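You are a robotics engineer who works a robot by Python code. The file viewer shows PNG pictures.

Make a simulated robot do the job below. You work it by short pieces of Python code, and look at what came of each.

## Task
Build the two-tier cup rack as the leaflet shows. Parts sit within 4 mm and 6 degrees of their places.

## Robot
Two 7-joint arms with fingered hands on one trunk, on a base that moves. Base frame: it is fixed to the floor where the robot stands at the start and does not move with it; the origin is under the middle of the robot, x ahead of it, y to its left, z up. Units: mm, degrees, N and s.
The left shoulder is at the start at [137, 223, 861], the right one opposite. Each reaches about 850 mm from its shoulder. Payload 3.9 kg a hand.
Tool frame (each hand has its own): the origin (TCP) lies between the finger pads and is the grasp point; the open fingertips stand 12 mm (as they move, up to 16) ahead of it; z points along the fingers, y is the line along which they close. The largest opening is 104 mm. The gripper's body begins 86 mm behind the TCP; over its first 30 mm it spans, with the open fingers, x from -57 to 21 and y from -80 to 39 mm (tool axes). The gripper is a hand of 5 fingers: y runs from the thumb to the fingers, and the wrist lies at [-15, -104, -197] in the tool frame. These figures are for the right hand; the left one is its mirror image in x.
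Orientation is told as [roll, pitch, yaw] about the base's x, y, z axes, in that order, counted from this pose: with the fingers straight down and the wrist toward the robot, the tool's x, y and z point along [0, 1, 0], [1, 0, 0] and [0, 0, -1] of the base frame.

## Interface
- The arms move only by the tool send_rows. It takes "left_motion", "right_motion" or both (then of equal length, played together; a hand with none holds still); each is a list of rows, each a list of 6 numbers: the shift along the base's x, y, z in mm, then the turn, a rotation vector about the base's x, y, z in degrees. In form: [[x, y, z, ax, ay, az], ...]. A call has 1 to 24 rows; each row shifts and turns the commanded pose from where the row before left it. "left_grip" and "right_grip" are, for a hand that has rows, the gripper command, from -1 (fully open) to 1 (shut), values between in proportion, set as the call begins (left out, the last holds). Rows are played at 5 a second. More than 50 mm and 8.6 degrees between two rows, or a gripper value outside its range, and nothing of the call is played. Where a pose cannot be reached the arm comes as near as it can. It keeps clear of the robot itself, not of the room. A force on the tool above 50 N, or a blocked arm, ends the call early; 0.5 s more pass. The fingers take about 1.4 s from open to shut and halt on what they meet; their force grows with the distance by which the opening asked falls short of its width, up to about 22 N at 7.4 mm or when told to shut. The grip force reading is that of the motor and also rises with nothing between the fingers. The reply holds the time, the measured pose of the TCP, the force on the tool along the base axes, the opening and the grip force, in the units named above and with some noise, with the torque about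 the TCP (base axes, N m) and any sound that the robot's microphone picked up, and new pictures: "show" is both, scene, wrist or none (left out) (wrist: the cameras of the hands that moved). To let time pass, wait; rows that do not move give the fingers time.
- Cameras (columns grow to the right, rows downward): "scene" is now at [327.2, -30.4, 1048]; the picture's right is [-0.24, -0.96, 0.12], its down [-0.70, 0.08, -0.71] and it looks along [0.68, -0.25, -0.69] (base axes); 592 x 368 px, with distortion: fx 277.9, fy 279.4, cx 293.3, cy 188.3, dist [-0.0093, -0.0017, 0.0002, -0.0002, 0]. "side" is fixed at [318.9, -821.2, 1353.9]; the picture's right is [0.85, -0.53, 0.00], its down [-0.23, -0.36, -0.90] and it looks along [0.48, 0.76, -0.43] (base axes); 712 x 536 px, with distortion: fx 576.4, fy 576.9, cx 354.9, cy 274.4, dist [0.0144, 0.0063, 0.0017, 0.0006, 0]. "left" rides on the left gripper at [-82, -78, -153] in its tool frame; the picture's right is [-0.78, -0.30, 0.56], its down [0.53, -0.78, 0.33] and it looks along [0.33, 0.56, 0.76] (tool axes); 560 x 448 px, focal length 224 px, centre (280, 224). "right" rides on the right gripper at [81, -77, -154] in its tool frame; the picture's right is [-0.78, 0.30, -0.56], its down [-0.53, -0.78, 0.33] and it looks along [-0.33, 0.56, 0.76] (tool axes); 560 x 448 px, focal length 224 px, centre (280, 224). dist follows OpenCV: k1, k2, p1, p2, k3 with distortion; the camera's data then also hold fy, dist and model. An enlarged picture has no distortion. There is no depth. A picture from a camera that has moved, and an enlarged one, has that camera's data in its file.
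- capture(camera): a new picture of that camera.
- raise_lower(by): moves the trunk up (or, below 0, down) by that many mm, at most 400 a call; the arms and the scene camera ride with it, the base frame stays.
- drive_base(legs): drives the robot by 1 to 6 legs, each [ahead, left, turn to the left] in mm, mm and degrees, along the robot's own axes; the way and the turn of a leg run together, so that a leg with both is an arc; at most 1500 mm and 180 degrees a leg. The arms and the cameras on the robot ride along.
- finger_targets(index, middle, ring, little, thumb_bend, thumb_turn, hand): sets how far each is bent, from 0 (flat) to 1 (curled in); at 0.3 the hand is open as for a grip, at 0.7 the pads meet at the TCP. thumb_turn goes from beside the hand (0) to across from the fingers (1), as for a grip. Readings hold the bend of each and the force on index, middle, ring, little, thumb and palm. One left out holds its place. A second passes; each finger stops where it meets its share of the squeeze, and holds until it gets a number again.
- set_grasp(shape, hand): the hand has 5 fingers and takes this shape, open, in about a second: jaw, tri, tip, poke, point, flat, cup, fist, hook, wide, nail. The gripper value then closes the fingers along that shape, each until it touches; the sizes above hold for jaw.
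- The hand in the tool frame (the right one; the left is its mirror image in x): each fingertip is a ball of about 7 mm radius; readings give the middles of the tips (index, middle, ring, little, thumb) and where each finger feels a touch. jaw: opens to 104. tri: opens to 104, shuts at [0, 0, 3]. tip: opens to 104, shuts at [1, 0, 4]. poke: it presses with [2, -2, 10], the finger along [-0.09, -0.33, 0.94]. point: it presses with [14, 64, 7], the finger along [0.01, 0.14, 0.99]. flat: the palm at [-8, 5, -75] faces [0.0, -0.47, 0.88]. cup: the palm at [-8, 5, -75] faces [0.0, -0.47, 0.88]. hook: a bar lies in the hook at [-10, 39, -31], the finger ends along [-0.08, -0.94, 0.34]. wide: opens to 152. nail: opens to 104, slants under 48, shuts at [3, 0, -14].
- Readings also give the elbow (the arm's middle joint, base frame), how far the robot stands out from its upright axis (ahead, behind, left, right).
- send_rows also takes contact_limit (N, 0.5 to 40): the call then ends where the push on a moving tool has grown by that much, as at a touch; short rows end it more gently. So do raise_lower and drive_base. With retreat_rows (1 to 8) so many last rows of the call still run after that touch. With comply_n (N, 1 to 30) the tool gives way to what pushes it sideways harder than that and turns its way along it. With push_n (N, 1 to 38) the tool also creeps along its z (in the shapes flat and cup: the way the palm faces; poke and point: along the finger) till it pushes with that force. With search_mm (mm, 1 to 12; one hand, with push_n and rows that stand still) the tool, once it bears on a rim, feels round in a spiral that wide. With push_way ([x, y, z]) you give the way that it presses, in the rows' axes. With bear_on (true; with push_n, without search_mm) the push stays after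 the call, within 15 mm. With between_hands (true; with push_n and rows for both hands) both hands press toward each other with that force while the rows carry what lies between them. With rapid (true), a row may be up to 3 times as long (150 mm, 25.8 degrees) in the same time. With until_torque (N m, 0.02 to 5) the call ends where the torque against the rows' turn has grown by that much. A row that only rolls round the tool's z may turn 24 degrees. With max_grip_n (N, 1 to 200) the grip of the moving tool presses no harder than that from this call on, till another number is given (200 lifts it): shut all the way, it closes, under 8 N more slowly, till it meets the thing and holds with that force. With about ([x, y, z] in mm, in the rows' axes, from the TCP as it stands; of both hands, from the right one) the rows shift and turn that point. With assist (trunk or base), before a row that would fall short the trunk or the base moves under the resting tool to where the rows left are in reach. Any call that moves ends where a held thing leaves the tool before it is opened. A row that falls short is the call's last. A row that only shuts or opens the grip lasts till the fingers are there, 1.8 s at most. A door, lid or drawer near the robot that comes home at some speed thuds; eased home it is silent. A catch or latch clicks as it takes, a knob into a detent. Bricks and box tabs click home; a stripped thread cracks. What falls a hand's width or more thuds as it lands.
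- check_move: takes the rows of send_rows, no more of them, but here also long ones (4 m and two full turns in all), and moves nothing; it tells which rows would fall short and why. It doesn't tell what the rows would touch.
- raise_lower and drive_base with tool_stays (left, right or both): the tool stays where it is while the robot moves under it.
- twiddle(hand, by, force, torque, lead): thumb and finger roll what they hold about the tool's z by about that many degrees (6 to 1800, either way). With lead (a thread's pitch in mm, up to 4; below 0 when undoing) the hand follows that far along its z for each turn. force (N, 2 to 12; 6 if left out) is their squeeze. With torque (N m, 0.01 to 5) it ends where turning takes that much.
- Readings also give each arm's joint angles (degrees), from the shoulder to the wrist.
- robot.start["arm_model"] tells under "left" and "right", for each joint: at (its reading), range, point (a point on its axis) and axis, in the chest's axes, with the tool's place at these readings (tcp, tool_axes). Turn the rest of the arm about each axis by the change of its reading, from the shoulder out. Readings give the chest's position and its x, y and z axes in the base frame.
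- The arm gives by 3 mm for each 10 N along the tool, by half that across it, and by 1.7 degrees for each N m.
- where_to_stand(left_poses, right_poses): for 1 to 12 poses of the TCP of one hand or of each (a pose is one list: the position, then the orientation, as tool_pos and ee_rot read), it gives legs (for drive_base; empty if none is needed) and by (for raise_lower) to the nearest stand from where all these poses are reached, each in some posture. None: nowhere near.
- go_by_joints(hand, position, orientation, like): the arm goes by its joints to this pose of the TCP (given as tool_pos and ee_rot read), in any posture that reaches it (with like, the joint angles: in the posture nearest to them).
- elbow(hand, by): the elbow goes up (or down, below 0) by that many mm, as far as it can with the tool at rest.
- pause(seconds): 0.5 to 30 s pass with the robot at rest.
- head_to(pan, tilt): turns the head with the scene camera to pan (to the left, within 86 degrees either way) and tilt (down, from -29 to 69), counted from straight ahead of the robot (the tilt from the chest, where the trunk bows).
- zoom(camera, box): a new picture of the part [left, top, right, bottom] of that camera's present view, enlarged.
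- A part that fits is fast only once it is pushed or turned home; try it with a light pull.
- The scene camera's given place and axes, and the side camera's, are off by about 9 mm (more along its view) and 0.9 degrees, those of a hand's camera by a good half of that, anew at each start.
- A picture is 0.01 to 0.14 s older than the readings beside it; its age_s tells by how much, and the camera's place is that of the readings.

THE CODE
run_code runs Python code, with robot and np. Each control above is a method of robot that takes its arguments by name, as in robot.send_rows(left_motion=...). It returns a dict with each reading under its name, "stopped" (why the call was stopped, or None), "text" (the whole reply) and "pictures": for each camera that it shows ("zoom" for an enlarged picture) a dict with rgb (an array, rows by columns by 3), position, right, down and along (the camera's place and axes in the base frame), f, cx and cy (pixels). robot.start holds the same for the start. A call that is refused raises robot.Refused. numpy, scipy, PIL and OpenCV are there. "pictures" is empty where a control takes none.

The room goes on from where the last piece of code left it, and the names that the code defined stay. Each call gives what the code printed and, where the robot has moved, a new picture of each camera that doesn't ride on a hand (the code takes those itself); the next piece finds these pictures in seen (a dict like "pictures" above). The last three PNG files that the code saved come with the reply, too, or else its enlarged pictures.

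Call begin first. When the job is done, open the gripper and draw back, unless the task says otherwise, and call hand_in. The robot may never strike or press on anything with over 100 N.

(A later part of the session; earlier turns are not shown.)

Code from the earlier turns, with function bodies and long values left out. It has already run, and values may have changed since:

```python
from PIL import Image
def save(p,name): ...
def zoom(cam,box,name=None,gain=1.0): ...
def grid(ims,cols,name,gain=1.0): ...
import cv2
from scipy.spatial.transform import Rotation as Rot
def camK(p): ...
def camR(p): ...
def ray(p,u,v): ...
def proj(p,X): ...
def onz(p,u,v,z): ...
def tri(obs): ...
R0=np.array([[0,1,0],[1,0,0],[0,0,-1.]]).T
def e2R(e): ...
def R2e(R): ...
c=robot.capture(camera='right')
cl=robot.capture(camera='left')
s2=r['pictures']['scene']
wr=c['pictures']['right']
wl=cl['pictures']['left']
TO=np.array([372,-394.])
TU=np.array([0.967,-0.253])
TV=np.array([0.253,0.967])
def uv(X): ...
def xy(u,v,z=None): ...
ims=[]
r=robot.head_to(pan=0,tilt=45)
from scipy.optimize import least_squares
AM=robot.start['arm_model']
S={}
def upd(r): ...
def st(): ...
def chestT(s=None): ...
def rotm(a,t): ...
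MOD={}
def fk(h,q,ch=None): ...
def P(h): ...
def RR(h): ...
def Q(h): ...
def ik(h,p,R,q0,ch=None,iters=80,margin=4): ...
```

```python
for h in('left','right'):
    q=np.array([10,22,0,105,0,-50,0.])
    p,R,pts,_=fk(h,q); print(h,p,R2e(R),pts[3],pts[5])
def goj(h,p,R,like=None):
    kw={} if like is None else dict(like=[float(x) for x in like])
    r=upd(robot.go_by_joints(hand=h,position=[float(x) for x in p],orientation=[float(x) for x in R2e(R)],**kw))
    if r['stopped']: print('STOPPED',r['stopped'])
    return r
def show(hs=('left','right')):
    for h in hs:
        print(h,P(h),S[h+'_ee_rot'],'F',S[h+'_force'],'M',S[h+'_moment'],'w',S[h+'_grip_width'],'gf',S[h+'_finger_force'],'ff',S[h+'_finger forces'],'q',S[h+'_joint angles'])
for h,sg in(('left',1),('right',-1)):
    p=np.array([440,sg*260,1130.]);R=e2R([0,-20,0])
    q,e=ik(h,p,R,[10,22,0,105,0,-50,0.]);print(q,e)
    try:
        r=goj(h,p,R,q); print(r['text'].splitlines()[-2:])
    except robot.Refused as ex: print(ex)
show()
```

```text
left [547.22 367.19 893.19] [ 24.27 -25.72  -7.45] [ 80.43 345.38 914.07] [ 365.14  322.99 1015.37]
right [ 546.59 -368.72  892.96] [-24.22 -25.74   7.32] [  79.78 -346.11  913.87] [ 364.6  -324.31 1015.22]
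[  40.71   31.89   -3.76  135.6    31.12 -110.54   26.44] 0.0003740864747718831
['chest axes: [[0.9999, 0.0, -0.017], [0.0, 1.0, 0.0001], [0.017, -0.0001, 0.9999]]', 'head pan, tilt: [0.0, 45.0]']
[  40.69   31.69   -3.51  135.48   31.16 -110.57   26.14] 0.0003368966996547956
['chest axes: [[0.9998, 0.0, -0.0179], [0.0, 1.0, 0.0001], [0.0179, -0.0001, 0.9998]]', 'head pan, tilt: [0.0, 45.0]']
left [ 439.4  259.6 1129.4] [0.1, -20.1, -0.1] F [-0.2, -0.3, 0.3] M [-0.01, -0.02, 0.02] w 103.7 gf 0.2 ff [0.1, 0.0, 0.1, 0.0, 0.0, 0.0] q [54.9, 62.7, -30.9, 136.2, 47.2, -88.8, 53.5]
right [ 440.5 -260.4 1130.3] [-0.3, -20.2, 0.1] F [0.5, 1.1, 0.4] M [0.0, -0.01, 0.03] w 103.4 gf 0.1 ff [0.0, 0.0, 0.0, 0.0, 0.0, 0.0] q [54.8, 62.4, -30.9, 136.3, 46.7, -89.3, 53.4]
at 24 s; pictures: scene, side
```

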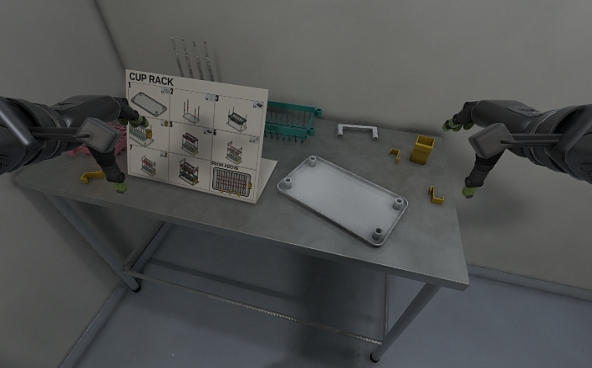

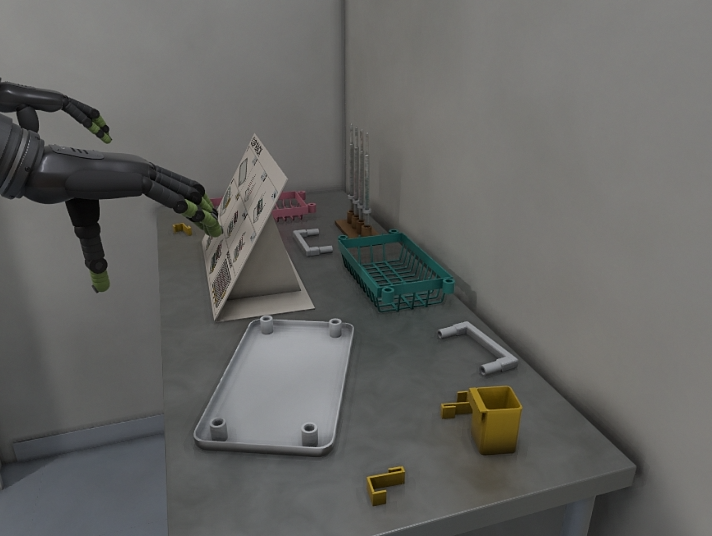

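```python
def rows_to(p0,Ra,p1,Rb,step=45,ang=8,n=None):
    d=np.asarray(p1,float)-p0; w=np.degrees(Rot.from_matrix(Rb@Ra.T).as_rotvec())
    if n is None: n=int(max(1,np.ceil(np.linalg.norm(d)/step),np.ceil(np.linalg.norm(w)/ang)))
    return [[float(x) for x in np.r_[d,w]/n] for _ in range(n)]
def send(h,rows,grip=None,**kw):
    r=None
    for i in range(0,len(rows),24):
        a={h+'_motion':rows[i:i+24]}
        if grip is not None: a[h+'_grip']=float(grip)
        r=upd(robot.send_rows(**a,**kw))
        if r['stopped']: print('STOPPED:',r['stopped']); break
    return r
def chk(h,rows):
    return robot.check_move(**{h+'_motion':rows})
def mv(h,p=None,R=None,step=40,ang=7,grip=None,warn=True,**kw):
    p=P(h) if p is None else np.asarray(p,float); R=RR(h) if R is None else R
    r=send(h,rows_to(P(h),RR(h),p,R,step,ang),grip,**kw)
    e=P(h)-p; a=np.degrees(Rot.from_matrix(RR(h)@R.T).magnitude())
    if warn and (np.linalg.norm(e)>2.5 or a>1.2): print('  off by',e,round(a,1))
    return r
def rel(h,d,w=(0,0,0),step=40,ang=7,grip=None,**kw):
    n=int(max(1,np.ceil(np.linalg.norm(d)/step),np.ceil(np.linalg.norm(w)/ang)))
    return send(h,[[float(x) for x in np.r_[d,w]/n]]*n,grip,**kw)
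def cap(cam): return robot.capture(camera=cam)['pictures'][cam]
print(chk('right',rows_to(P('right'),RR('right'),[620,-220,1000],e2R([0,0,0]),n=4)))
r=mv('right',[620,-220,1000],e2R([0,0,0]))
show(['right'])
w=cap('right'); save(w,'a.png')
SOCK=np.array([[662.65,18.16,847],[759.39,-58.74,847],[586.51,-283.87,847],[489.29,-208.85,847]])
def zat(cam,X,half,p=None):
    p=p or cap(cam); u,v=proj(p,X)[0]
    H,W=p['rgb'].shape[:2]
    dist=np.linalg.norm(np.asarray(X)-p['position'])
    hw=max(half*p['f']/((np.asarray(X)-p['position'])@camR(p)[:,2]),W/12); hh=hw*H/W
    u=np.clip(u,hw,W-hw); v=np.clip(v,hh,H-hh)
    return zoom(cam,[u-hw,v-hh,u+hw,v+hh])
zs=[zat('right',X,30,w) for X in SOCK]
grid([z['rgb'] for z in zs],2,'b.png')
for z,X in zip(zs,SOCK): print({k:v for k,v in z.items() if k!='rgb'},proj(z,X))
```

```text
{'stopped': None, 'text': 'every row is in reach\nright fingertips at the last pose, as now bent (base frame): [[678.0, -214.0, 996.0], [679.0, -231.0, 995.0], [679.0, -248.0, 999.0], [677.0, -263.0, 1018.0], [561.0, -220.0, 998.0]]', 'every row is in reach': '', 'right fingertips at the last pose, as now bent (base frame)': [[678.0, -214.0, 996.0], [679.0, -231.0, 995.0], [679.0, -248.0, 999.0], [677.0, -263.0, 1018.0], [561.0, -220.0, 998.0]], 'pictures': {}}
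  off by [2.4 1.  0.2] 0.2
right [ 622.4 -219.  1000.2] [0.2, 0.1, 0.1] F [0.2, 0.2, -0.5] M [0.03, -0.01, 0.01] w 103.4 gf 0.0 ff [0.0, 0.0, 0.0, 0.0, 0.1, 0.0] q [63.9, 32.2, -46.6, 82.1, 41.1, -81.1, 32.9]
{'position': array([ 546.4, -138.3, 1155. ]), 'right': array([ 0.3 , -0.78,  0.55]), 'down': array([-0.78, -0.54, -0.33]), 'along': array([ 0.56, -0.33, -0.76]), 'f': 1341.3, 'cx': 1674.7, 'cy': 610.5, 'age_s': 0.025} [[279.82 223.76]]
{'position': array([ 546.4, -138.3, 1155. ]), 'right': array([ 0.3 , -0.78,  0.55]), 'down': array([-0.78, -0.54, -0.33]), 'along': array([ 0.56, -0.33, -0.76]), 'f': 1340.9, 'cx': 973.1, 'cy': 655.7, 'age_s': 0.025} [[279.89 224.  ]]
{'position': array([ 546.4, -138.3, 1155. ]), 'right': array([ 0.3 , -0.78,  0.55]), 'down': array([-0.78, -0.54, -0.33]), 'along': array([ 0.56, -0.33, -0.76]), 'f': 1340.9, 'cx': 480.9, 'cy': -432.5, 'age_s': 0.025} [[279.92 224.09]]
{'position': array([ 546.4, -138.3, 1155. ]), 'right': array([ 0.3 , -0.78,  0.55]), 'down': array([-0.78, -0.54, -0.33]), 'along': array([ 0.56, -0.33, -0.76]), 'f': 1342.4, 'cx': 1068.4, 'cy': -870.8, 'age_s': 0.025} [[279.66 224.19]]
at 26 s; pictures: scene, side, a.png, b.png
```

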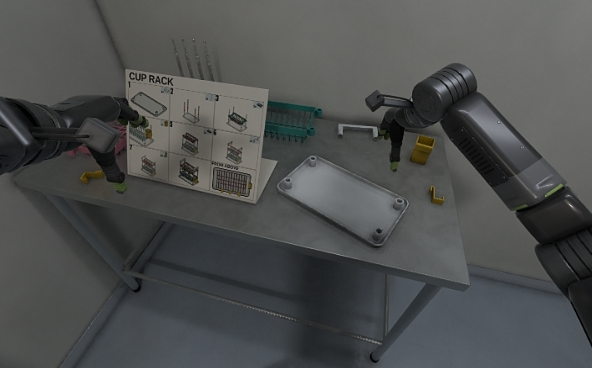

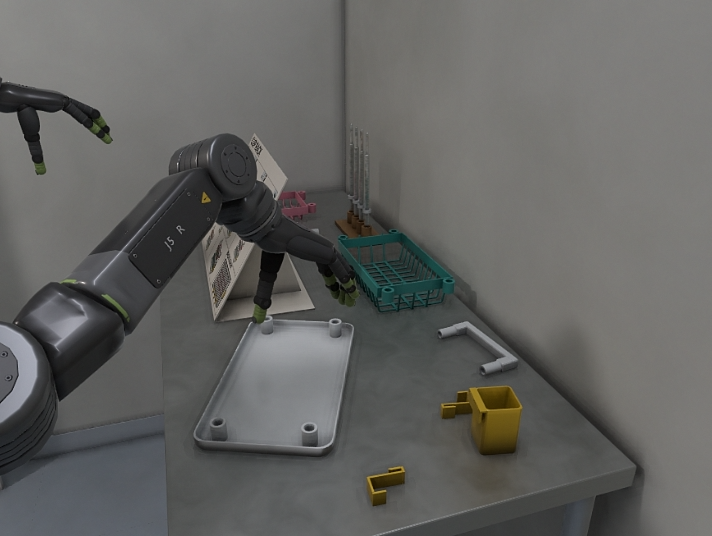

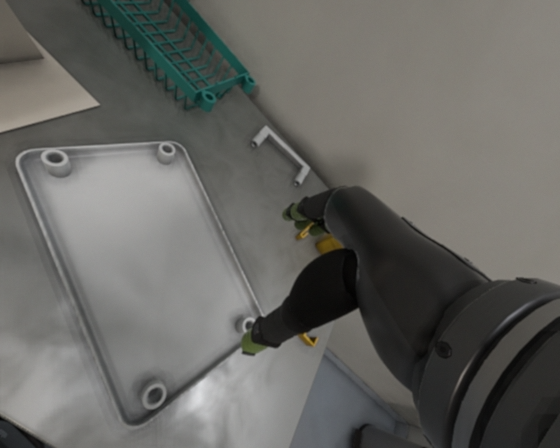

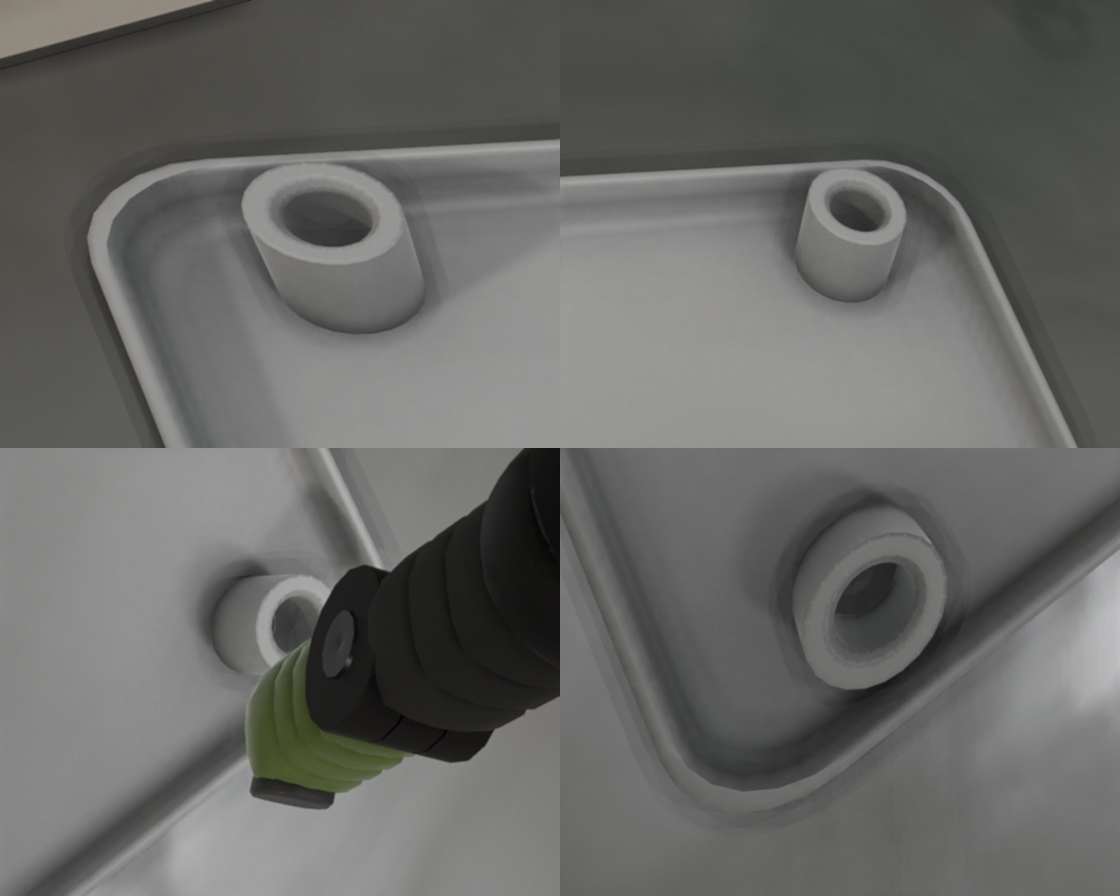

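```python
from scipy import ndimage as ndi
def rect(p,C,half,res=0.1,e1=(1,0,0),e2=(0,1,0),half2=None):
    e1=np.asarray(e1,float);e2=np.asarray(e2,float)
    half2=half if half2 is None else half2
    a=np.arange(-half,half+res/2,res); b=np.arange(-half2,half2+res/2,res)
    A,B=np.meshgrid(a,b)
    X=np.asarray(C,float)+A[...,None]*e1+B[...,None]*e2
    Xc=(X-np.array(p['position']))@camR(p)
    x=Xc[...,0]/Xc[...,2];y=Xc[...,1]/Xc[...,2]
    d=np.asarray(p.get('dist',np.zeros(5)),float); r2=x*x+y*y; k=1+d[0]*r2+d[1]*r2*r2
    xd=x*k+2*d[2]*x*y+d[3]*(r2+2*x*x); yd=y*k+d[2]*(r2+2*y*y)+2*d[3]*x*y
    K=camK(p)
    return cv2.remap(np.ascontiguousarray(p['rgb']).astype(np.uint8),(xd*K[0,0]+K[0,2]).astype(np.float32),(yd*K[1,1]+K[1,2]).astype(np.float32),cv2.INTER_CUBIC,borderMode=cv2.BORDER_REPLICATE)
def ring(p,C,radii,search=14,res=0.1,e1=(1,0,0),e2=(0,1,0),signs=None,ret_img=False):
    half=search+max(radii)+2
    im=rect(p,C,half,res,e1,e2); g=np.log(im.astype(float).mean(2)+8)
    gx=ndi.gaussian_filter(g,2,order=(0,1)); gy=ndi.gaussian_filter(g,2,order=(1,0))
    n=g.shape[0]; c0=half/res; m=int(search/res)
    th=np.linspace(0,2*np.pi,72,endpoint=False)
    cap_=0.012
    def score(cx,cy,s=1.0):
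        tot=0
        for k,rr in enumerate(radii):
            xs=np.asarray(cx)[...,None]+np.cos(th)*rr*s/res; ys=np.asarray(cy)[...,None]+np.sin(th)*rr*s/res
            a=ndi.map_coordinates(gx,[ys.ravel(),xs.ravel()],order=1).reshape(xs.shape); b=ndi.map_coordinates(gy,[ys.ravel(),xs.ravel()],order=1).reshape(xs.shape)
            gn=a*np.cos(th)+b*np.sin(th); gt=-a*np.sin(th)+b*np.cos(th)
            v=(np.abs(gn) if signs is None or signs[k]==0 else signs[k]*gn)
            v=np.sqrt(np.maximum(v-np.abs(gt),0))
            tot=tot+v.mean(-1)
        return tot
    CX,CY=np.meshgrid(np.arange(c0-m,c0+m+1,3.),np.arange(c0-m,c0+m+1,3.))
    sc=score(CX,CY); i=np.unravel_index(np.argmax(sc),sc.shape); best=(sc[i],CX[i],CY[i],1.0)
    cx,cy=CX[i],CY[i]
    CX,CY=np.meshgrid(np.arange(cx-5,cx+5.1,0.5),np.arange(cy-5,cy+5.1,0.5))
    for s in np.arange(0.95,1.051,0.01):
        sc=score(CX,CY,s); i=np.unravel_index(np.argmax(sc),sc.shape)
        if sc[i]>best[0]: best=(sc[i],CX[i],CY[i],s)
    X=np.asarray(C,float)+(best[1]-c0)*res*np.asarray(e1)+(best[2]-c0)*res*np.asarray(e2)
    vis=im.copy()
    for rr in radii: cv2.circle(vis,(int(best[1]*8),int(best[2]*8)),int(rr*best[3]/res*8),(255,0,0),1,cv2.LINE_AA,3)
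    return dict(X=X,uv=proj(p,X)[0],score=best[0],s=best[3],vis=vis,g=g,c=(best[1],best[2]))
rs=[ring(z,X,[10.3,6.2],signs=[-1,1]) for z,X in zip(zs,SOCK)]
grid([r_['vis'] for r_ in rs],2,'a.png',1.3)
for r_ in rs: print(r_['X'],r_['score'],r_['s'])
```

```text
[668.55  15.11 847.  ] 0.33482938477817814 1.05
[766.44 -58.89 847.  ] 0.3418397269131517 1.05
[ 596.81 -283.37  847.  ] 0.2518262186622841 0.98
[ 498.24 -209.65  847.  ] 0.339846781888901 1.05
at 26 s; pictures: a.png
```

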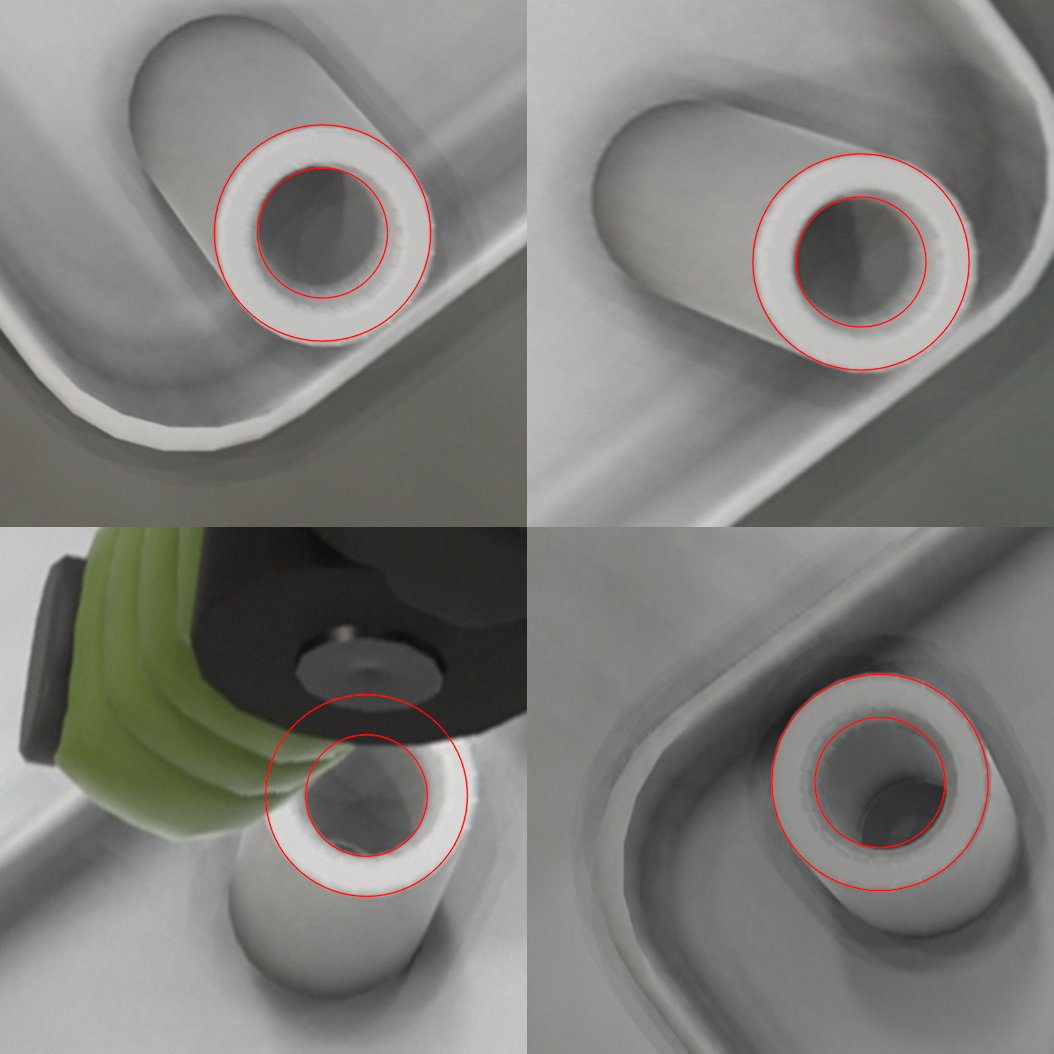

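```python
def ring2(p,C,rout=11.0,rin=7.0,search=14,**k):
    a=ring(p,C,[rout,rin],search=search,signs=[-1,1],**k)
    b=ring(p,a['X'],[rout],search=0.9,signs=[-1],**k); b['score0']=a['score']
    return b
# ---- clearance model
def d_box(X,lo,hi):
    d=np.maximum(np.maximum(lo-X,X-hi),0); o=np.linalg.norm(d,axis=-1)
    ins=np.minimum(np.max(np.maximum(lo-X,X-hi),axis=-1),0); return o+ins
def d_seg(X,a,b):
    a=np.asarray(a,float);b=np.asarray(b,float);t=np.clip((X-a)@(b-a)/((b-a)@(b-a)),0,1); return np.linalg.norm(X-a-t[...,None]*(b-a),axis=-1)
def UVZ(X): 
    X=np.atleast_2d(X); d=X[:,:2]-TO; return np.c_[d@TU,d@TV,X[:,2]]
ENV={}
ENV['table']=lambda X:d_box(UVZ(X),np.array([0,0,780]),np.array([570,1310,820]))
ENV['wall']=lambda X:570-UVZ(X)[:,0]
ENV['wallL']=lambda X:1340-UVZ(X)[:,1]
def _leaf(X):
    U=UVZ(X); d2=np.minimum(d_seg(U[:,[0,2]],[90,820],[240,1085]),d_seg(U[:,[0,2]],[280,820],[200,1010]))
    dv=np.maximum(np.maximum(535-U[:,1],U[:,1]-970),0); return np.hypot(d2,dv)
ENV['leaflet']=_leaf
ENV['stand']=lambda X:d_box(UVZ(X),np.array([475,810,820]),np.array([500,965,1092]))
def handpts(h,open_=60):
    s=1 if h=='right' else -1
    L=[((81,-77,-154),30),((50,-90,-160),15),((-15,-71,-153),45),((-15,-50,-125),42),((-5,-20,-95),28),((-30,-20,-95),28),((0,15,-70),20),((-35,15,-70),20),((-17,15,-70),20),
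       ((6,open_*0.8,-35),12),((-12,open_*0.8,-35),12),((-28,open_*0.8,-35),12),((-44,open_*0.8,-45),12),
       ((6,open_,3),8),((-11,open_,4),8),((-28,open_,0),8),((-43,open_,-17),8),((0,-open_,2),8),((0,-30-open_*0.45,-35),13),((0,-45,-75),18)]
    return np.array([[s*a[0][0],a[0][1],a[0][2]] for a in L],float),np.array([a[1] for a in L],float)
def armpts(h,q,ch=None,open_=60):
    p,R,pts,_=fk(h,q,ch)
    A=[pts[1]+(pts[3]-pts[1])*t for t in (0,.25,.5,.75,1)]+[pts[3]+(pts[5]-pts[3])*t for t in (.2,.4,.6,.8,1)]
    ra=[75,65,65,65,70,62,55,52,52,55]
    H,rh=handpts(h,open_)
    return np.r_[np.array(A),H@R.T+p],np.r_[ra,rh]
def clear(h,q=None,ch=None,open_=60,skip=(),armonly=False):
    X,r=armpts(h,Q(h) if q is None else q,ch,open_)
    if armonly: X,r=X[:14],r[:14]
    out={}
    for k,f in ENV.items():
        if k in skip: continue
        d=f(X)-r; i=int(np.argmin(d)); out[k]=(int(d[i]),i)
    return out
def sim(h,way,q=None,ch=None,open_=60,skip=(),p0=None,Ra=None,verbose=True):
    q=Q(h) if q is None else np.array(q,float); worst={}; emax=0
    p0,Ra=(fk(h,q,ch)[:2])
    for p1,Rb in way:
        rows=rows_to(p0,Ra,p1,Rb,30,6); p=p0.copy();R=Ra.copy()
        for rw in rows:
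            p=p+rw[:3];R=Rot.from_rotvec(np.radians(rw[3:])).as_matrix()@R
            q,e=ik(h,p,R,q,ch,margin=1); emax=max(emax,e)
            for k,v in clear(h,q,ch,open_,skip).items():
                if k not in worst or v[0]<worst[k][0]: worst[k]=v
        p0,Ra=np.array(p1,float),Rb
    if verbose: print('sim',h,'err',round(emax,3),'q',q.round(0),{k:v for k,v in worst.items() if v[0]<120})
    return q,emax,worst
print(clear('right'),clear('left'))
CAL={'right':[],'left':[],'scene':[],'side':[]}
def hidden(h,p,X):
    H,rh=handpts(h,60); H=H[2:]@RR(h).T+P(h)
    return (d_seg(H,p['position'],X)-rh[2:]).min()<9
def obs_sockets(cam,vis):
    w=cap(cam); Hh,W=w['rgb'].shape[:2]
    for i,X in enumerate(SOCK):
        if (X-w['position'])@camR(w)[:,2]<30: continue
        u,v=proj(w,X)[0]
        if not(25<u<W-25 and 25<v<Hh-25): continue
        if cam in('left','right') and hidden(cam,w,X): continue
        z=zat(cam,X,30,w); r_=ring2(z,X,search=15)
        CAL[cam].append(dict(p={k:v for k,v in z.items() if k!='rgb'},i=i,uv=r_['uv'],s=r_['s'],score=r_['score']))
        vis.append(cv2.resize(r_['vis'],(140,140)))
SOCK+=np.array([5,0,0])
poses=[([620,-220,1000],[0,0,0]),([600,-260,990],[0,10,30]),([560,-300,1000],[15,0,55]),([640,-330,1020],[25,-10,20]),([600,-160,980],[0,-10,-25]),([540,-200,1020],[-20,0,-10]),([560,-240,1060],[10,20,0]),([660,-180,970],[10,5,10])]
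sim('right',[(p,e2R(e)) for p,e in poses])
```

```text
{'table': (169, 24), 'wall': (297, 26), 'wallL': (1019, 10), 'leaflet': (260, 10), 'stand': (592, 23)} {'table': (318, 27), 'wall': (606, 23), 'wallL': (450, 4), 'leaflet': (270, 23), 'stand': (534, 24)}
sim right err 0.001 q [ 66.  21. -41.  58.  51. -74.  14.] {}
at 26 s; pictures: none, as the robot has not moved
```

```python
vis=[]
for p,e in poses:
    mv('right',p,e2R(e)); st()
    obs_sockets('right',vis); print(clear('right',armonly=True),S['right_elbow'])
grid(vis,8,'a.png',1.3)
print([(o['i'],round(o['s'],2),round(o['score'],2)) for o in CAL['right']])
```

```text
{'table': (219, 4), 'wall': (380, 13), 'wallL': (1021, 10), 'leaflet': (263, 10), 'stand': (616, 10)} [271.9, -390.4, 1089.8]
{'table': (240, 4), 'wall': (355, 13), 'wallL': (1102, 10), 'leaflet': (337, 10), 'stand': (679, 13)} [271.2, -404.4, 1112.8]
  off by [0.8 0.4 2.5] 0.2
{'table': (244, 4), 'wall': (334, 9), 'wallL': (1188, 0), 'leaflet': (422, 13), 'stand': (749, 13)} [258.7, -417.6, 1111.1]
  off by [-1.7 -1.9 -3.3] 0.4
{'table': (238, 4), 'wall': (306, 13), 'wallL': (1188, 0), 'leaflet': (448, 10), 'stand': (773, 13)} [256.0, -423.4, 1103.5]
  off by [1.6 2.6 0.5] 0.4
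{'table': (195, 4), 'wall': (440, 13), 'wallL': (924, 10), 'leaflet': (190, 10), 'stand': (554, 10)} [286.9, -339.1, 1066.6]
{'table': (226, 4), 'wall': (470, 13), 'wallL': (958, 10), 'leaflet': (253, 10), 'stand': (615, 10)} [292.0, -368.0, 1098.7]
  off by [ 1.9 -1.3 -1.7] 0.3
{'table': (245, 4), 'wall': (381, 13), 'wallL': (1064, 10), 'leaflet': (322, 10), 'stand': (656, 10)} [286.8, -388.8, 1121.9]
  off by [ 1.   4.4 -0.4] 0.4
{'table': (215, 4), 'wall': (326, 13), 'wallL': (1003, 10), 'leaflet': (225, 10), 'stand': (575, 10)} [303.9, -330.3, 1091.9]
[(0, np.float64(0.99), np.float64(0.19)), (1, np.float64(0.99), np.float64(0.19)), (3, np.float64(0.98), np.float64(0.22)), (0, np.float64(0.99), np.float64(0.2)), (1, np.float64(1.0), np.float64(0.2)), (2, np.float64(0.99), np.float64(0.19)), (3, np.float64(1.0), np.float64(0.23)), (0, np.float64(1.0), np.float64(0.19)), (1, np.float64(1.01), np.float64(0.19)), (2, np.float64(0.99), np.float64(0.16)), (3, np.float64(0.97), np.float64(0.16)), (0, 1.0, np.float64(0.2)), (1, 1.0, np.float64(0.18)), (2, np.float64(0.98), np.float64(0.18)), (3, np.float64(0.97), np.float64(0.16)), (0, np.float64(0.99), np.float64(0.21)), (1, np.float64(1.0), np.float64(0.23)), (3, np.float64(0.99), np.float64(0.26)), (1, np.float64(1.0), np.float64(0.22)), (2, np.float64(1.01), np.float64(0.25)), (3, np.float64(0.98), np.float64(0.23)), (0, np.float64(0.99), np.float64(0.2)), (1, np.float64(1.0), np.float64(0.2)), (2, np.float64(0.99), np.float64(0.19)), (3, np.float64(0.98), np.float64(0.19)), (0, np.float64(0.99), np.float64(0.21)), (1, np.float64(0.99), np.float64(0.21))]
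at 42 s; pictures: scene, side, a.png
```

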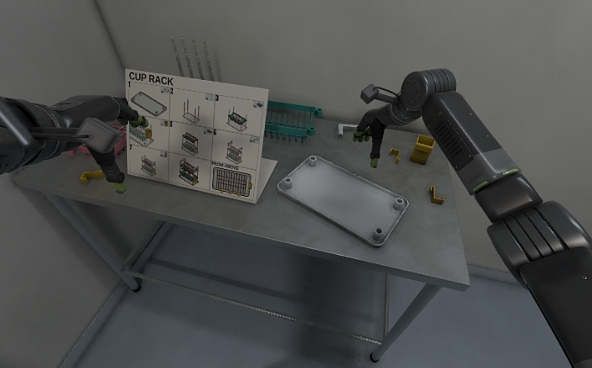

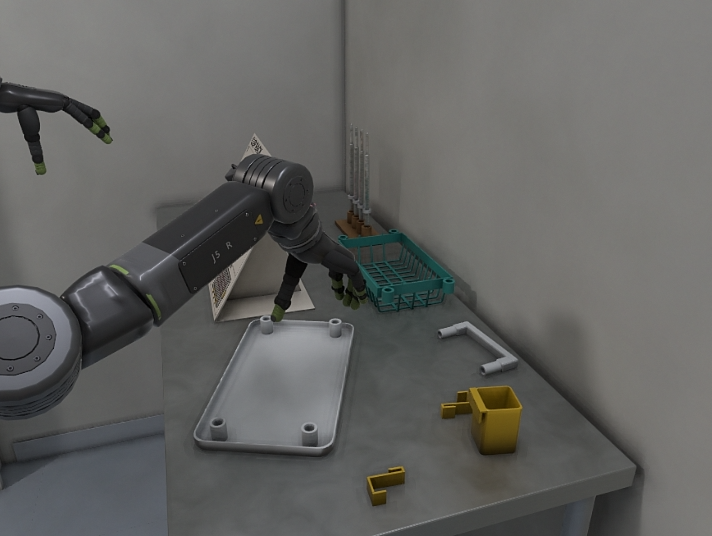

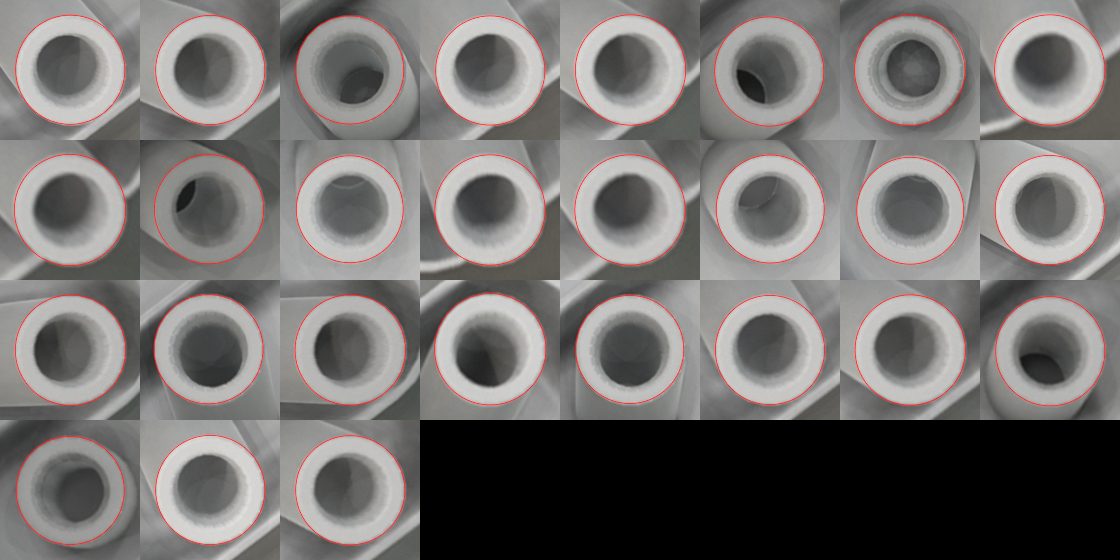

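```python
CORR={k:np.zeros(6) for k in CAL}
def corr(p,c):
    q=dict(p); R=camR(p); q['position']=np.array(p['position'],float)+R@c[:3]
    R2=R@Rot.from_rotvec(np.radians(c[3:6])).as_matrix()
    q['right'],q['down'],q['along']=R2.T; return q
def resid(p,uv_,X):
    o,d=ray(p,*uv_); R=camR(p); e=(X-o)-d*((X-o)@d)
    a=np.cross(d,R[:,1]);a/=np.linalg.norm(a);b=np.cross(d,a); return np.array([e@a,e@b])
def solve(cams,verbose=True):
    def f(x):
        Xs=np.c_[x[:8].reshape(4,2),np.full(4,x[8])]; out=[]
        for j,cm in enumerate(cams):
            c=x[9+6*j:15+6*j]
            for o in CAL[cm]: out+=list(resid(corr(o['p'],c),o['uv'],Xs[o['i']])/(0.5 if cm in('left','right') else 0.8))
            out+=list(c[:3]/7)+list(c[3:]/0.7)
        return np.array(out)
    x0=np.r_[SOCK[:,:2].ravel(),SOCK[0,2],np.concatenate([CORR[c] for c in cams])]
    s=least_squares(f,x0,loss='soft_l1'); x=s.x
    sd=np.sqrt(np.diag(np.linalg.inv(s.jac.T@s.jac)))
    Xs=np.c_[x[:8].reshape(4,2),np.full(4,x[8])]
    if verbose:
        print(Xs,'sd',sd[:9])
        for j,cm in enumerate(cams):
            c=x[9+6*j:15+6*j]; e=np.array([np.linalg.norm(resid(corr(o['p'],c),o['uv'],Xs[o['i']])) for o in CAL[cm]])
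            print(cm,c,'sd',sd[9+6*j:15+6*j],'res',e.round(1))
        print([round(np.linalg.norm(Xs[i]-Xs[j]),2) for i,j in((0,1),(1,2),(2,3),(3,0),(0,2),(1,3))])
    return Xs,{cm:x[9+6*j:15+6*j] for j,cm in enumerate(cams)}
Xs,cs=solve(['right'])
```

```text
[[ 670.69   20.72  851.29]
 [ 769.47  -54.55  851.29]
 [ 595.92 -280.41  851.29]
 [ 497.59 -205.01  851.29]] sd [0.61 0.84 0.6  0.72 0.45 0.43 0.6  0.47 0.64]
right [ 0.75 -1.28 -5.92  0.39  0.16  0.56] sd [0.87 0.86 0.86 0.11 0.11 0.11] res [1.  1.1 1.  0.2 0.2 0.4 0.8 0.8 0.5 0.2 0.1 0.3 0.5 0.3 0.3 0.4 0.3 0.5 0.4 0.3 0.4 0.2 0.2 0.5 0.6 0.4 0.7]
[np.float64(124.19), np.float64(284.84), np.float64(123.91), np.float64(284.46), np.float64(310.27), np.float64(310.74)]
at 42 s; pictures: none, as the robot has not moved
```

```python
SOCK=Xs.copy(); CORR.update(cs)
mv('right',[400,-420,1150],e2R([0,-20,0]))
vis=[]
obs_sockets('side',vis)
for pan,tilt in((0,45),(-30,35),(10,60),(-35,60)):
    robot.head_to(pan=pan,tilt=tilt); st(); obs_sockets('scene',vis)
grid(vis,8,'a.png',1.3)
posesL=[([520,60,1080],[0,0,-45]),([540,-60,1020],[0,0,-50]),([560,-130,1000],[-10,-5,-30]),([500,-120,1000],[-10,10,-70]),([530,-160,1020],[-15,-10,-15]),([560,-40,1000],[-25,0,-65]),([500,-60,1060],[0,15,-40]),([440,200,1130],[0,-20,0])]
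sim('left',[(p,e2R(e)) for p,e in posesL])
rows=[];p0,Ra=P('left'),RR('left')
for p,e in posesL: rows+=rows_to(p0,Ra,p,e2R(e),n=2); p0,Ra=np.array(p,float),e2R(e)
print(chk('left',rows)['text'])
```

```text
off by [-3.8 -5.   3. ] 0.3
sim left err 0.001 q [ 72.  55. -51. 137.  43. -95.  65.] {'leaflet': (96, 15)}
every row is in reach
left fingertips at the last pose, as now bent (base frame): [[495.0, 196.0, 1147.0], [497.0, 213.0, 1146.0], [496.0, 230.0, 1150.0], [487.0, 245.0, 1167.0], [385.0, 202.0, 1108.0]]
at 52 s; pictures: scene, side, a.png
```

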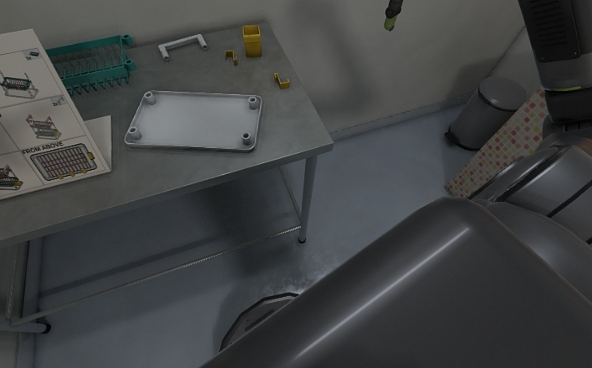

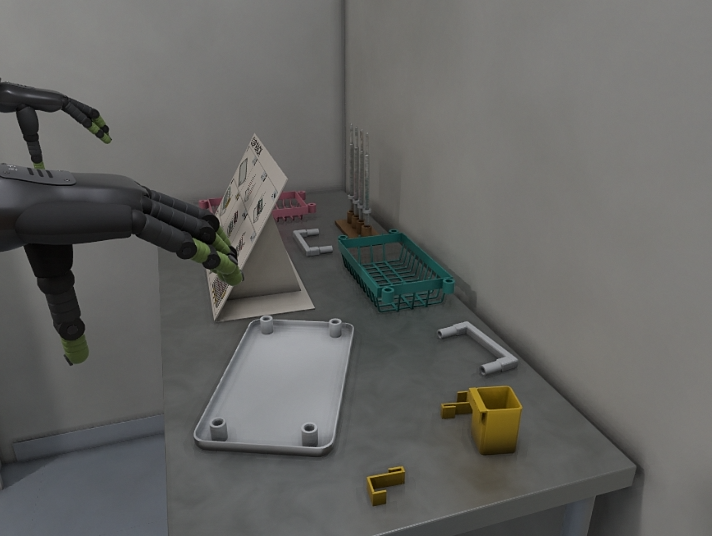

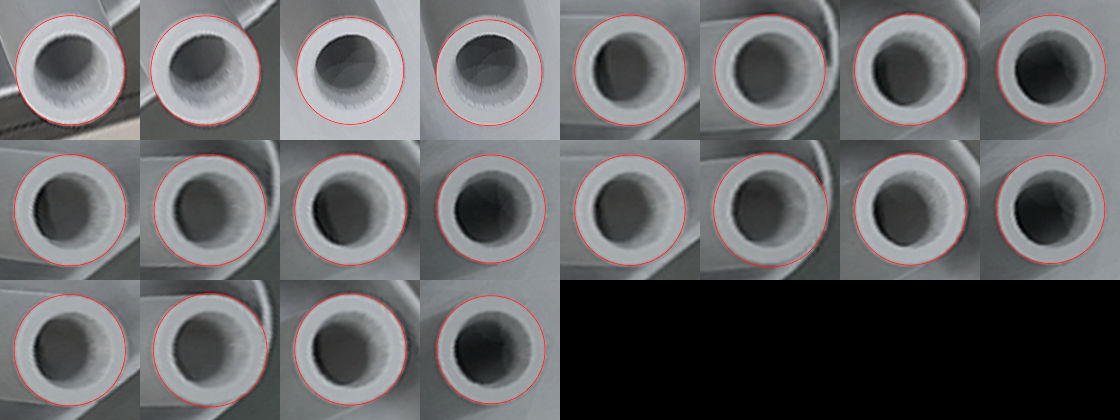

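```python
st(); show(['right'])
vis=[]
for k,(p,e) in enumerate(posesL):
    mv('left',p,e2R(e)); st(); print(P('left')-p)
    if k<len(posesL)-1: obs_sockets('left',vis)
grid(vis,8,'a.png',1.3)
Xs,cs=solve(['right','left','scene','side'])
```

```text
right [ 397.3 -424.2 1153.7] [0.0, -20.5, 0.1] F [0.1, 1.2, -1.1] M [0.0, 0.01, 0.0] w 103.5 gf 0.0 ff [0.0, 0.1, 0.0, 0.1, 0.1, 0.0] q [1.8, 66.7, 37.4, 126.8, 67.0, -81.0, 21.1]
  off by [-0.9  3.5 -3. ] 0.5
[-0.9  3.2 -3.1]
  off by [ 2.3 -2.1  4.3] 0.2
[ 0.9 -2.9  5.2]
  off by [ 1.2 -1.  -2.8] 0.3
[ 1.1 -0.7 -2.9]
[0.4 0.1 1.4]
  off by [-2.5  0.5 -2.5] 0.3
[-2.4  0.8 -2.9]
  off by [0.4 0.1 2.6] 0.4
[1.6 1.3 2.3]
[ 0.2 -2.2  1.5]
  off by [ 0.8  3.4 -3.4] 0.5
[ 0.7  3.1 -3.7]
[[ 670.37   20.61  851.16]
 [ 769.28  -54.57  851.16]
 [ 596.25 -280.76  851.16]
 [ 497.52 -205.38  851.16]] sd [0.45 0.44 0.5  0.45 0.35 0.37 0.36 0.36 0.5 ]
right [ 1.05 -1.27 -5.9   0.39  0.12  0.48] sd [0.81 0.82 0.56 0.11 0.1  0.09] res [1.  1.1 1.1 0.2 0.2 0.3 0.8 0.9 0.7 0.5 0.2 0.4 0.5 0.6 0.3 0.4 0.3 0.3 0.4 0.1 0.5 0.3 0.  0.5 0.6 0.4 0.6]
left [-6.56 -3.57 -3.97 -0.27 -0.18  0.01] sd [1.44 1.41 0.9  0.19 0.2  0.11] res [0.2 0.2 0.2 1.3 1.2 0.2 0.1 0.3 0.6 0.5 0.6 0.3 0.3 0.3]
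scene [-1.87  0.99  8.09  0.39 -0.16 -0.71] sd [2.06 2.04 0.69 0.15 0.14 0.05] res [0.5 0.2 0.2 0.5 0.4 0.3 0.2 0.3 0.5 0.4 0.3 0.2 0.4 0.4 0.6 0.5]
side [ 4.77  0.41 -3.31  0.59  0.13 -0.16] sd [4.26 4.19 3.89 0.23 0.23 0.33] res [0.3 0.1 0.1 0.1]
[np.float64(124.24), np.float64(284.8), np.float64(124.22), np.float64(284.51), np.float64(310.36), np.float64(310.81)]
at 72 s; pictures: scene, side, a.png
```

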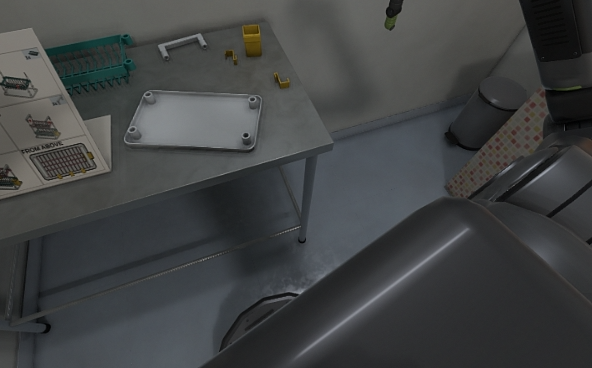

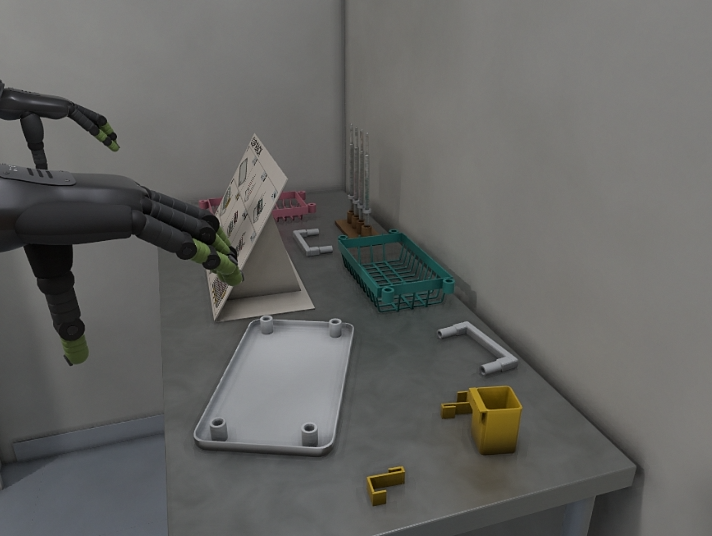

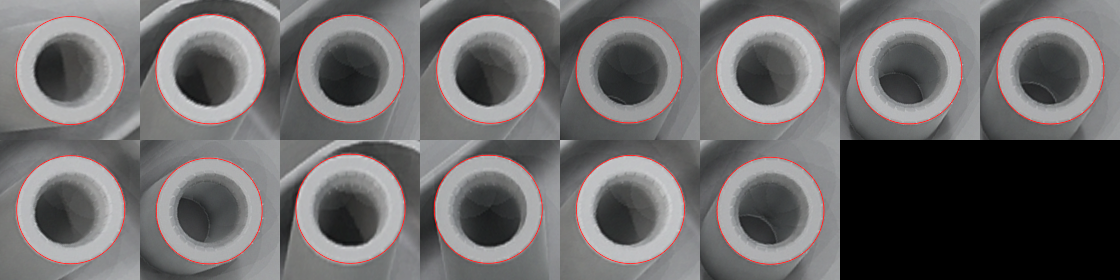

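```python
SOCK=Xs.copy(); CORR.update(cs)
def cap(cam):
    p=robot.capture(camera=cam)['pictures'][cam]; return corr(p,CORR[cam])
def zoom(cam,box,name=None,gain=1.0):
    z=robot.zoom(camera=cam,box=[float(b) for b in box])['pictures']['zoom']
    if name: Image.fromarray(np.clip(np.asarray(z['rgb']).astype(float)*gain,0,255).astype(np.uint8)).save(name)
    return corr(z,CORR[cam])
def base(): return np.array(S['robot x, y, heading'],float)
def drive_to(x,y,hd,**kw):
    # turn on the spot, then shift
    b=base(); legs=[]
    dh=hd-b[2]
    if abs(dh)>0.3: legs.append([0,0,float(dh)])
    c,s=np.cos(np.radians(hd)),np.sin(np.radians(hd)); d=np.array([x,y])-b[:2]
    if np.linalg.norm(d)>2: legs.append([float(c*d[0]+s*d[1]),float(-s*d[0]+c*d[1]),0])
    r=upd(robot.drive_base(legs=legs,**kw))
    if r['stopped']: print('STOPPED',r['stopped'])
    print('base',base(),'uv',uv(base()[:2]),'out',S['stands out'])
    return r
TH=-14.66
print(S['stands out'],S['left_elbow'],S['right_elbow'])
mv('right',[420,-230,1200],e2R([0,-30,0]))
mv('left',[420,230,1200],e2R([0,-30,0]))
show()
print(S['stands out'],S['left_elbow'],S['right_elbow'])
drive_to(*xy(-459,700),TH)
r=upd(robot.head_to(pan=3,tilt=40))
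print(clear('left'),clear('right'))
```

```text
[508.0, 353.0, 565.0, 603.0] [198.2, 492.8, 1170.5] [35.1, -527.6, 1090.3]
  off by [-2.9  2.6 -4.2] 0.3
  off by [-1.7 -3.3 -0.2] 0.5
left [ 418.3  226.7 1199.8] [0.1, -29.7, 0.4] F [-0.1, 0.7, -0.1] M [-0.03, 0.01, -0.03] w 103.7 gf 0.1 ff [0.0, 0.0, 0.0, 0.0, 0.0, 0.0] q [80.4, 63.8, -48.1, 142.6, 48.3, -92.4, 66.0]
right [ 417.2 -227.4 1195.9] [0.1, -29.8, 0.2] F [0.3, -0.4, 0.6] M [-0.03, 0.01, 0.0] w 103.5 gf 0.1 ff [0.1, 0.0, 0.1, 0.0, 0.0, 0.1] q [-11.4, 123.1, 31.3, 143.0, 49.8, -57.2, 95.1]
[480.0, 352.0, 581.0, 566.0] [174.7, 510.3, 1195.1] [72.7, -493.1, 1387.4]
base [103.  405.3 -14. ] uv [-462.35  704.87] out [480.0, 352.0, 582.0, 565.0]
{'table': (354, 27), 'wall': (556, 24), 'wallL': (54, 4), 'leaflet': (266, 24), 'stand': (480, 24)} {'table': (350, 27), 'wall': (552, 24), 'wallL': (751, 10), 'leaflet': (265, 23), 'stand': (574, 23)}
at 82 s; pictures: scene, side
```

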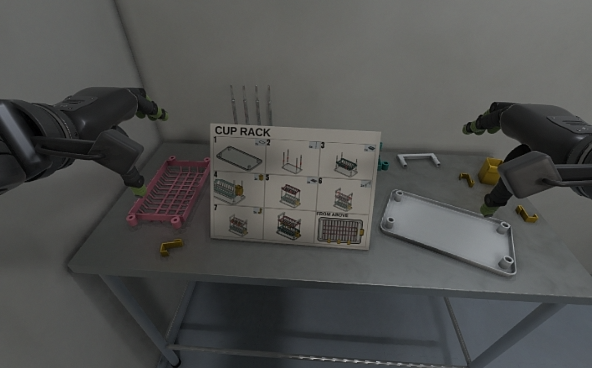

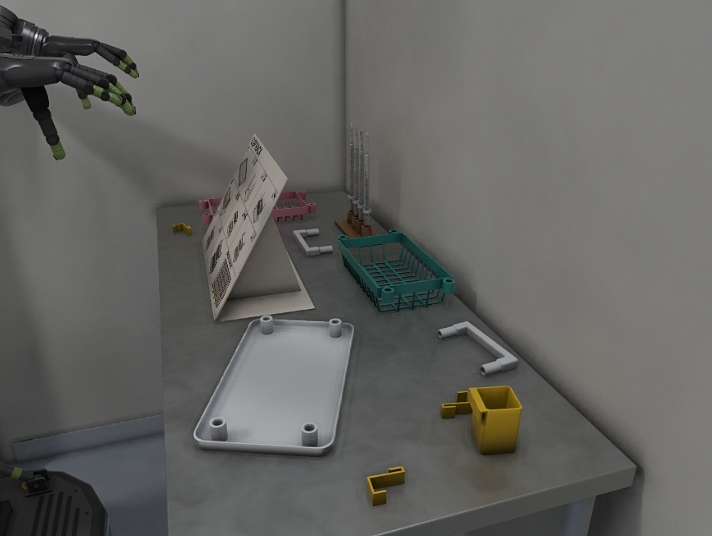

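```python
st()
w=cap('scene')
for X in SOCK[[0,3]]:
    z=zat('scene',X,30,w); r_=ring2(z,X); print(r_['X']-X,r_['s'])
w=cap('right')
for X in SOCK:
    u,v=proj(w,X)[0]
    if 20<u<540 and 20<v<430 and not hidden('right',w,X):
        z=zat('right',X,30,w); r_=ring2(z,X); print('r',r_['X']-X,r_['s'])
ims=[zoom('scene',[c[0]-49,c[1]-30,c[0]+49,c[1]+30])['rgb'] for c in [(240,160),(240,190),(288,225),(338,228)]]
grid(ims,2,'a.png',1.8)
ims=[zoom('scene',b)['rgb'] for b in [(110,150,230,235),(200,75,300,137)]]
grid(ims,2,'b.png',1.8)
```

```text
[-1.1  -0.55  0.  ] 0.98
[-1.1  -1.15  0.  ] 0.99
r [ 2.45 -0.35  0.  ] 0.99
r [ 3.3  -1.05  0.  ] 1.02
at 82 s; pictures: scene, side, a.png, b.png
```

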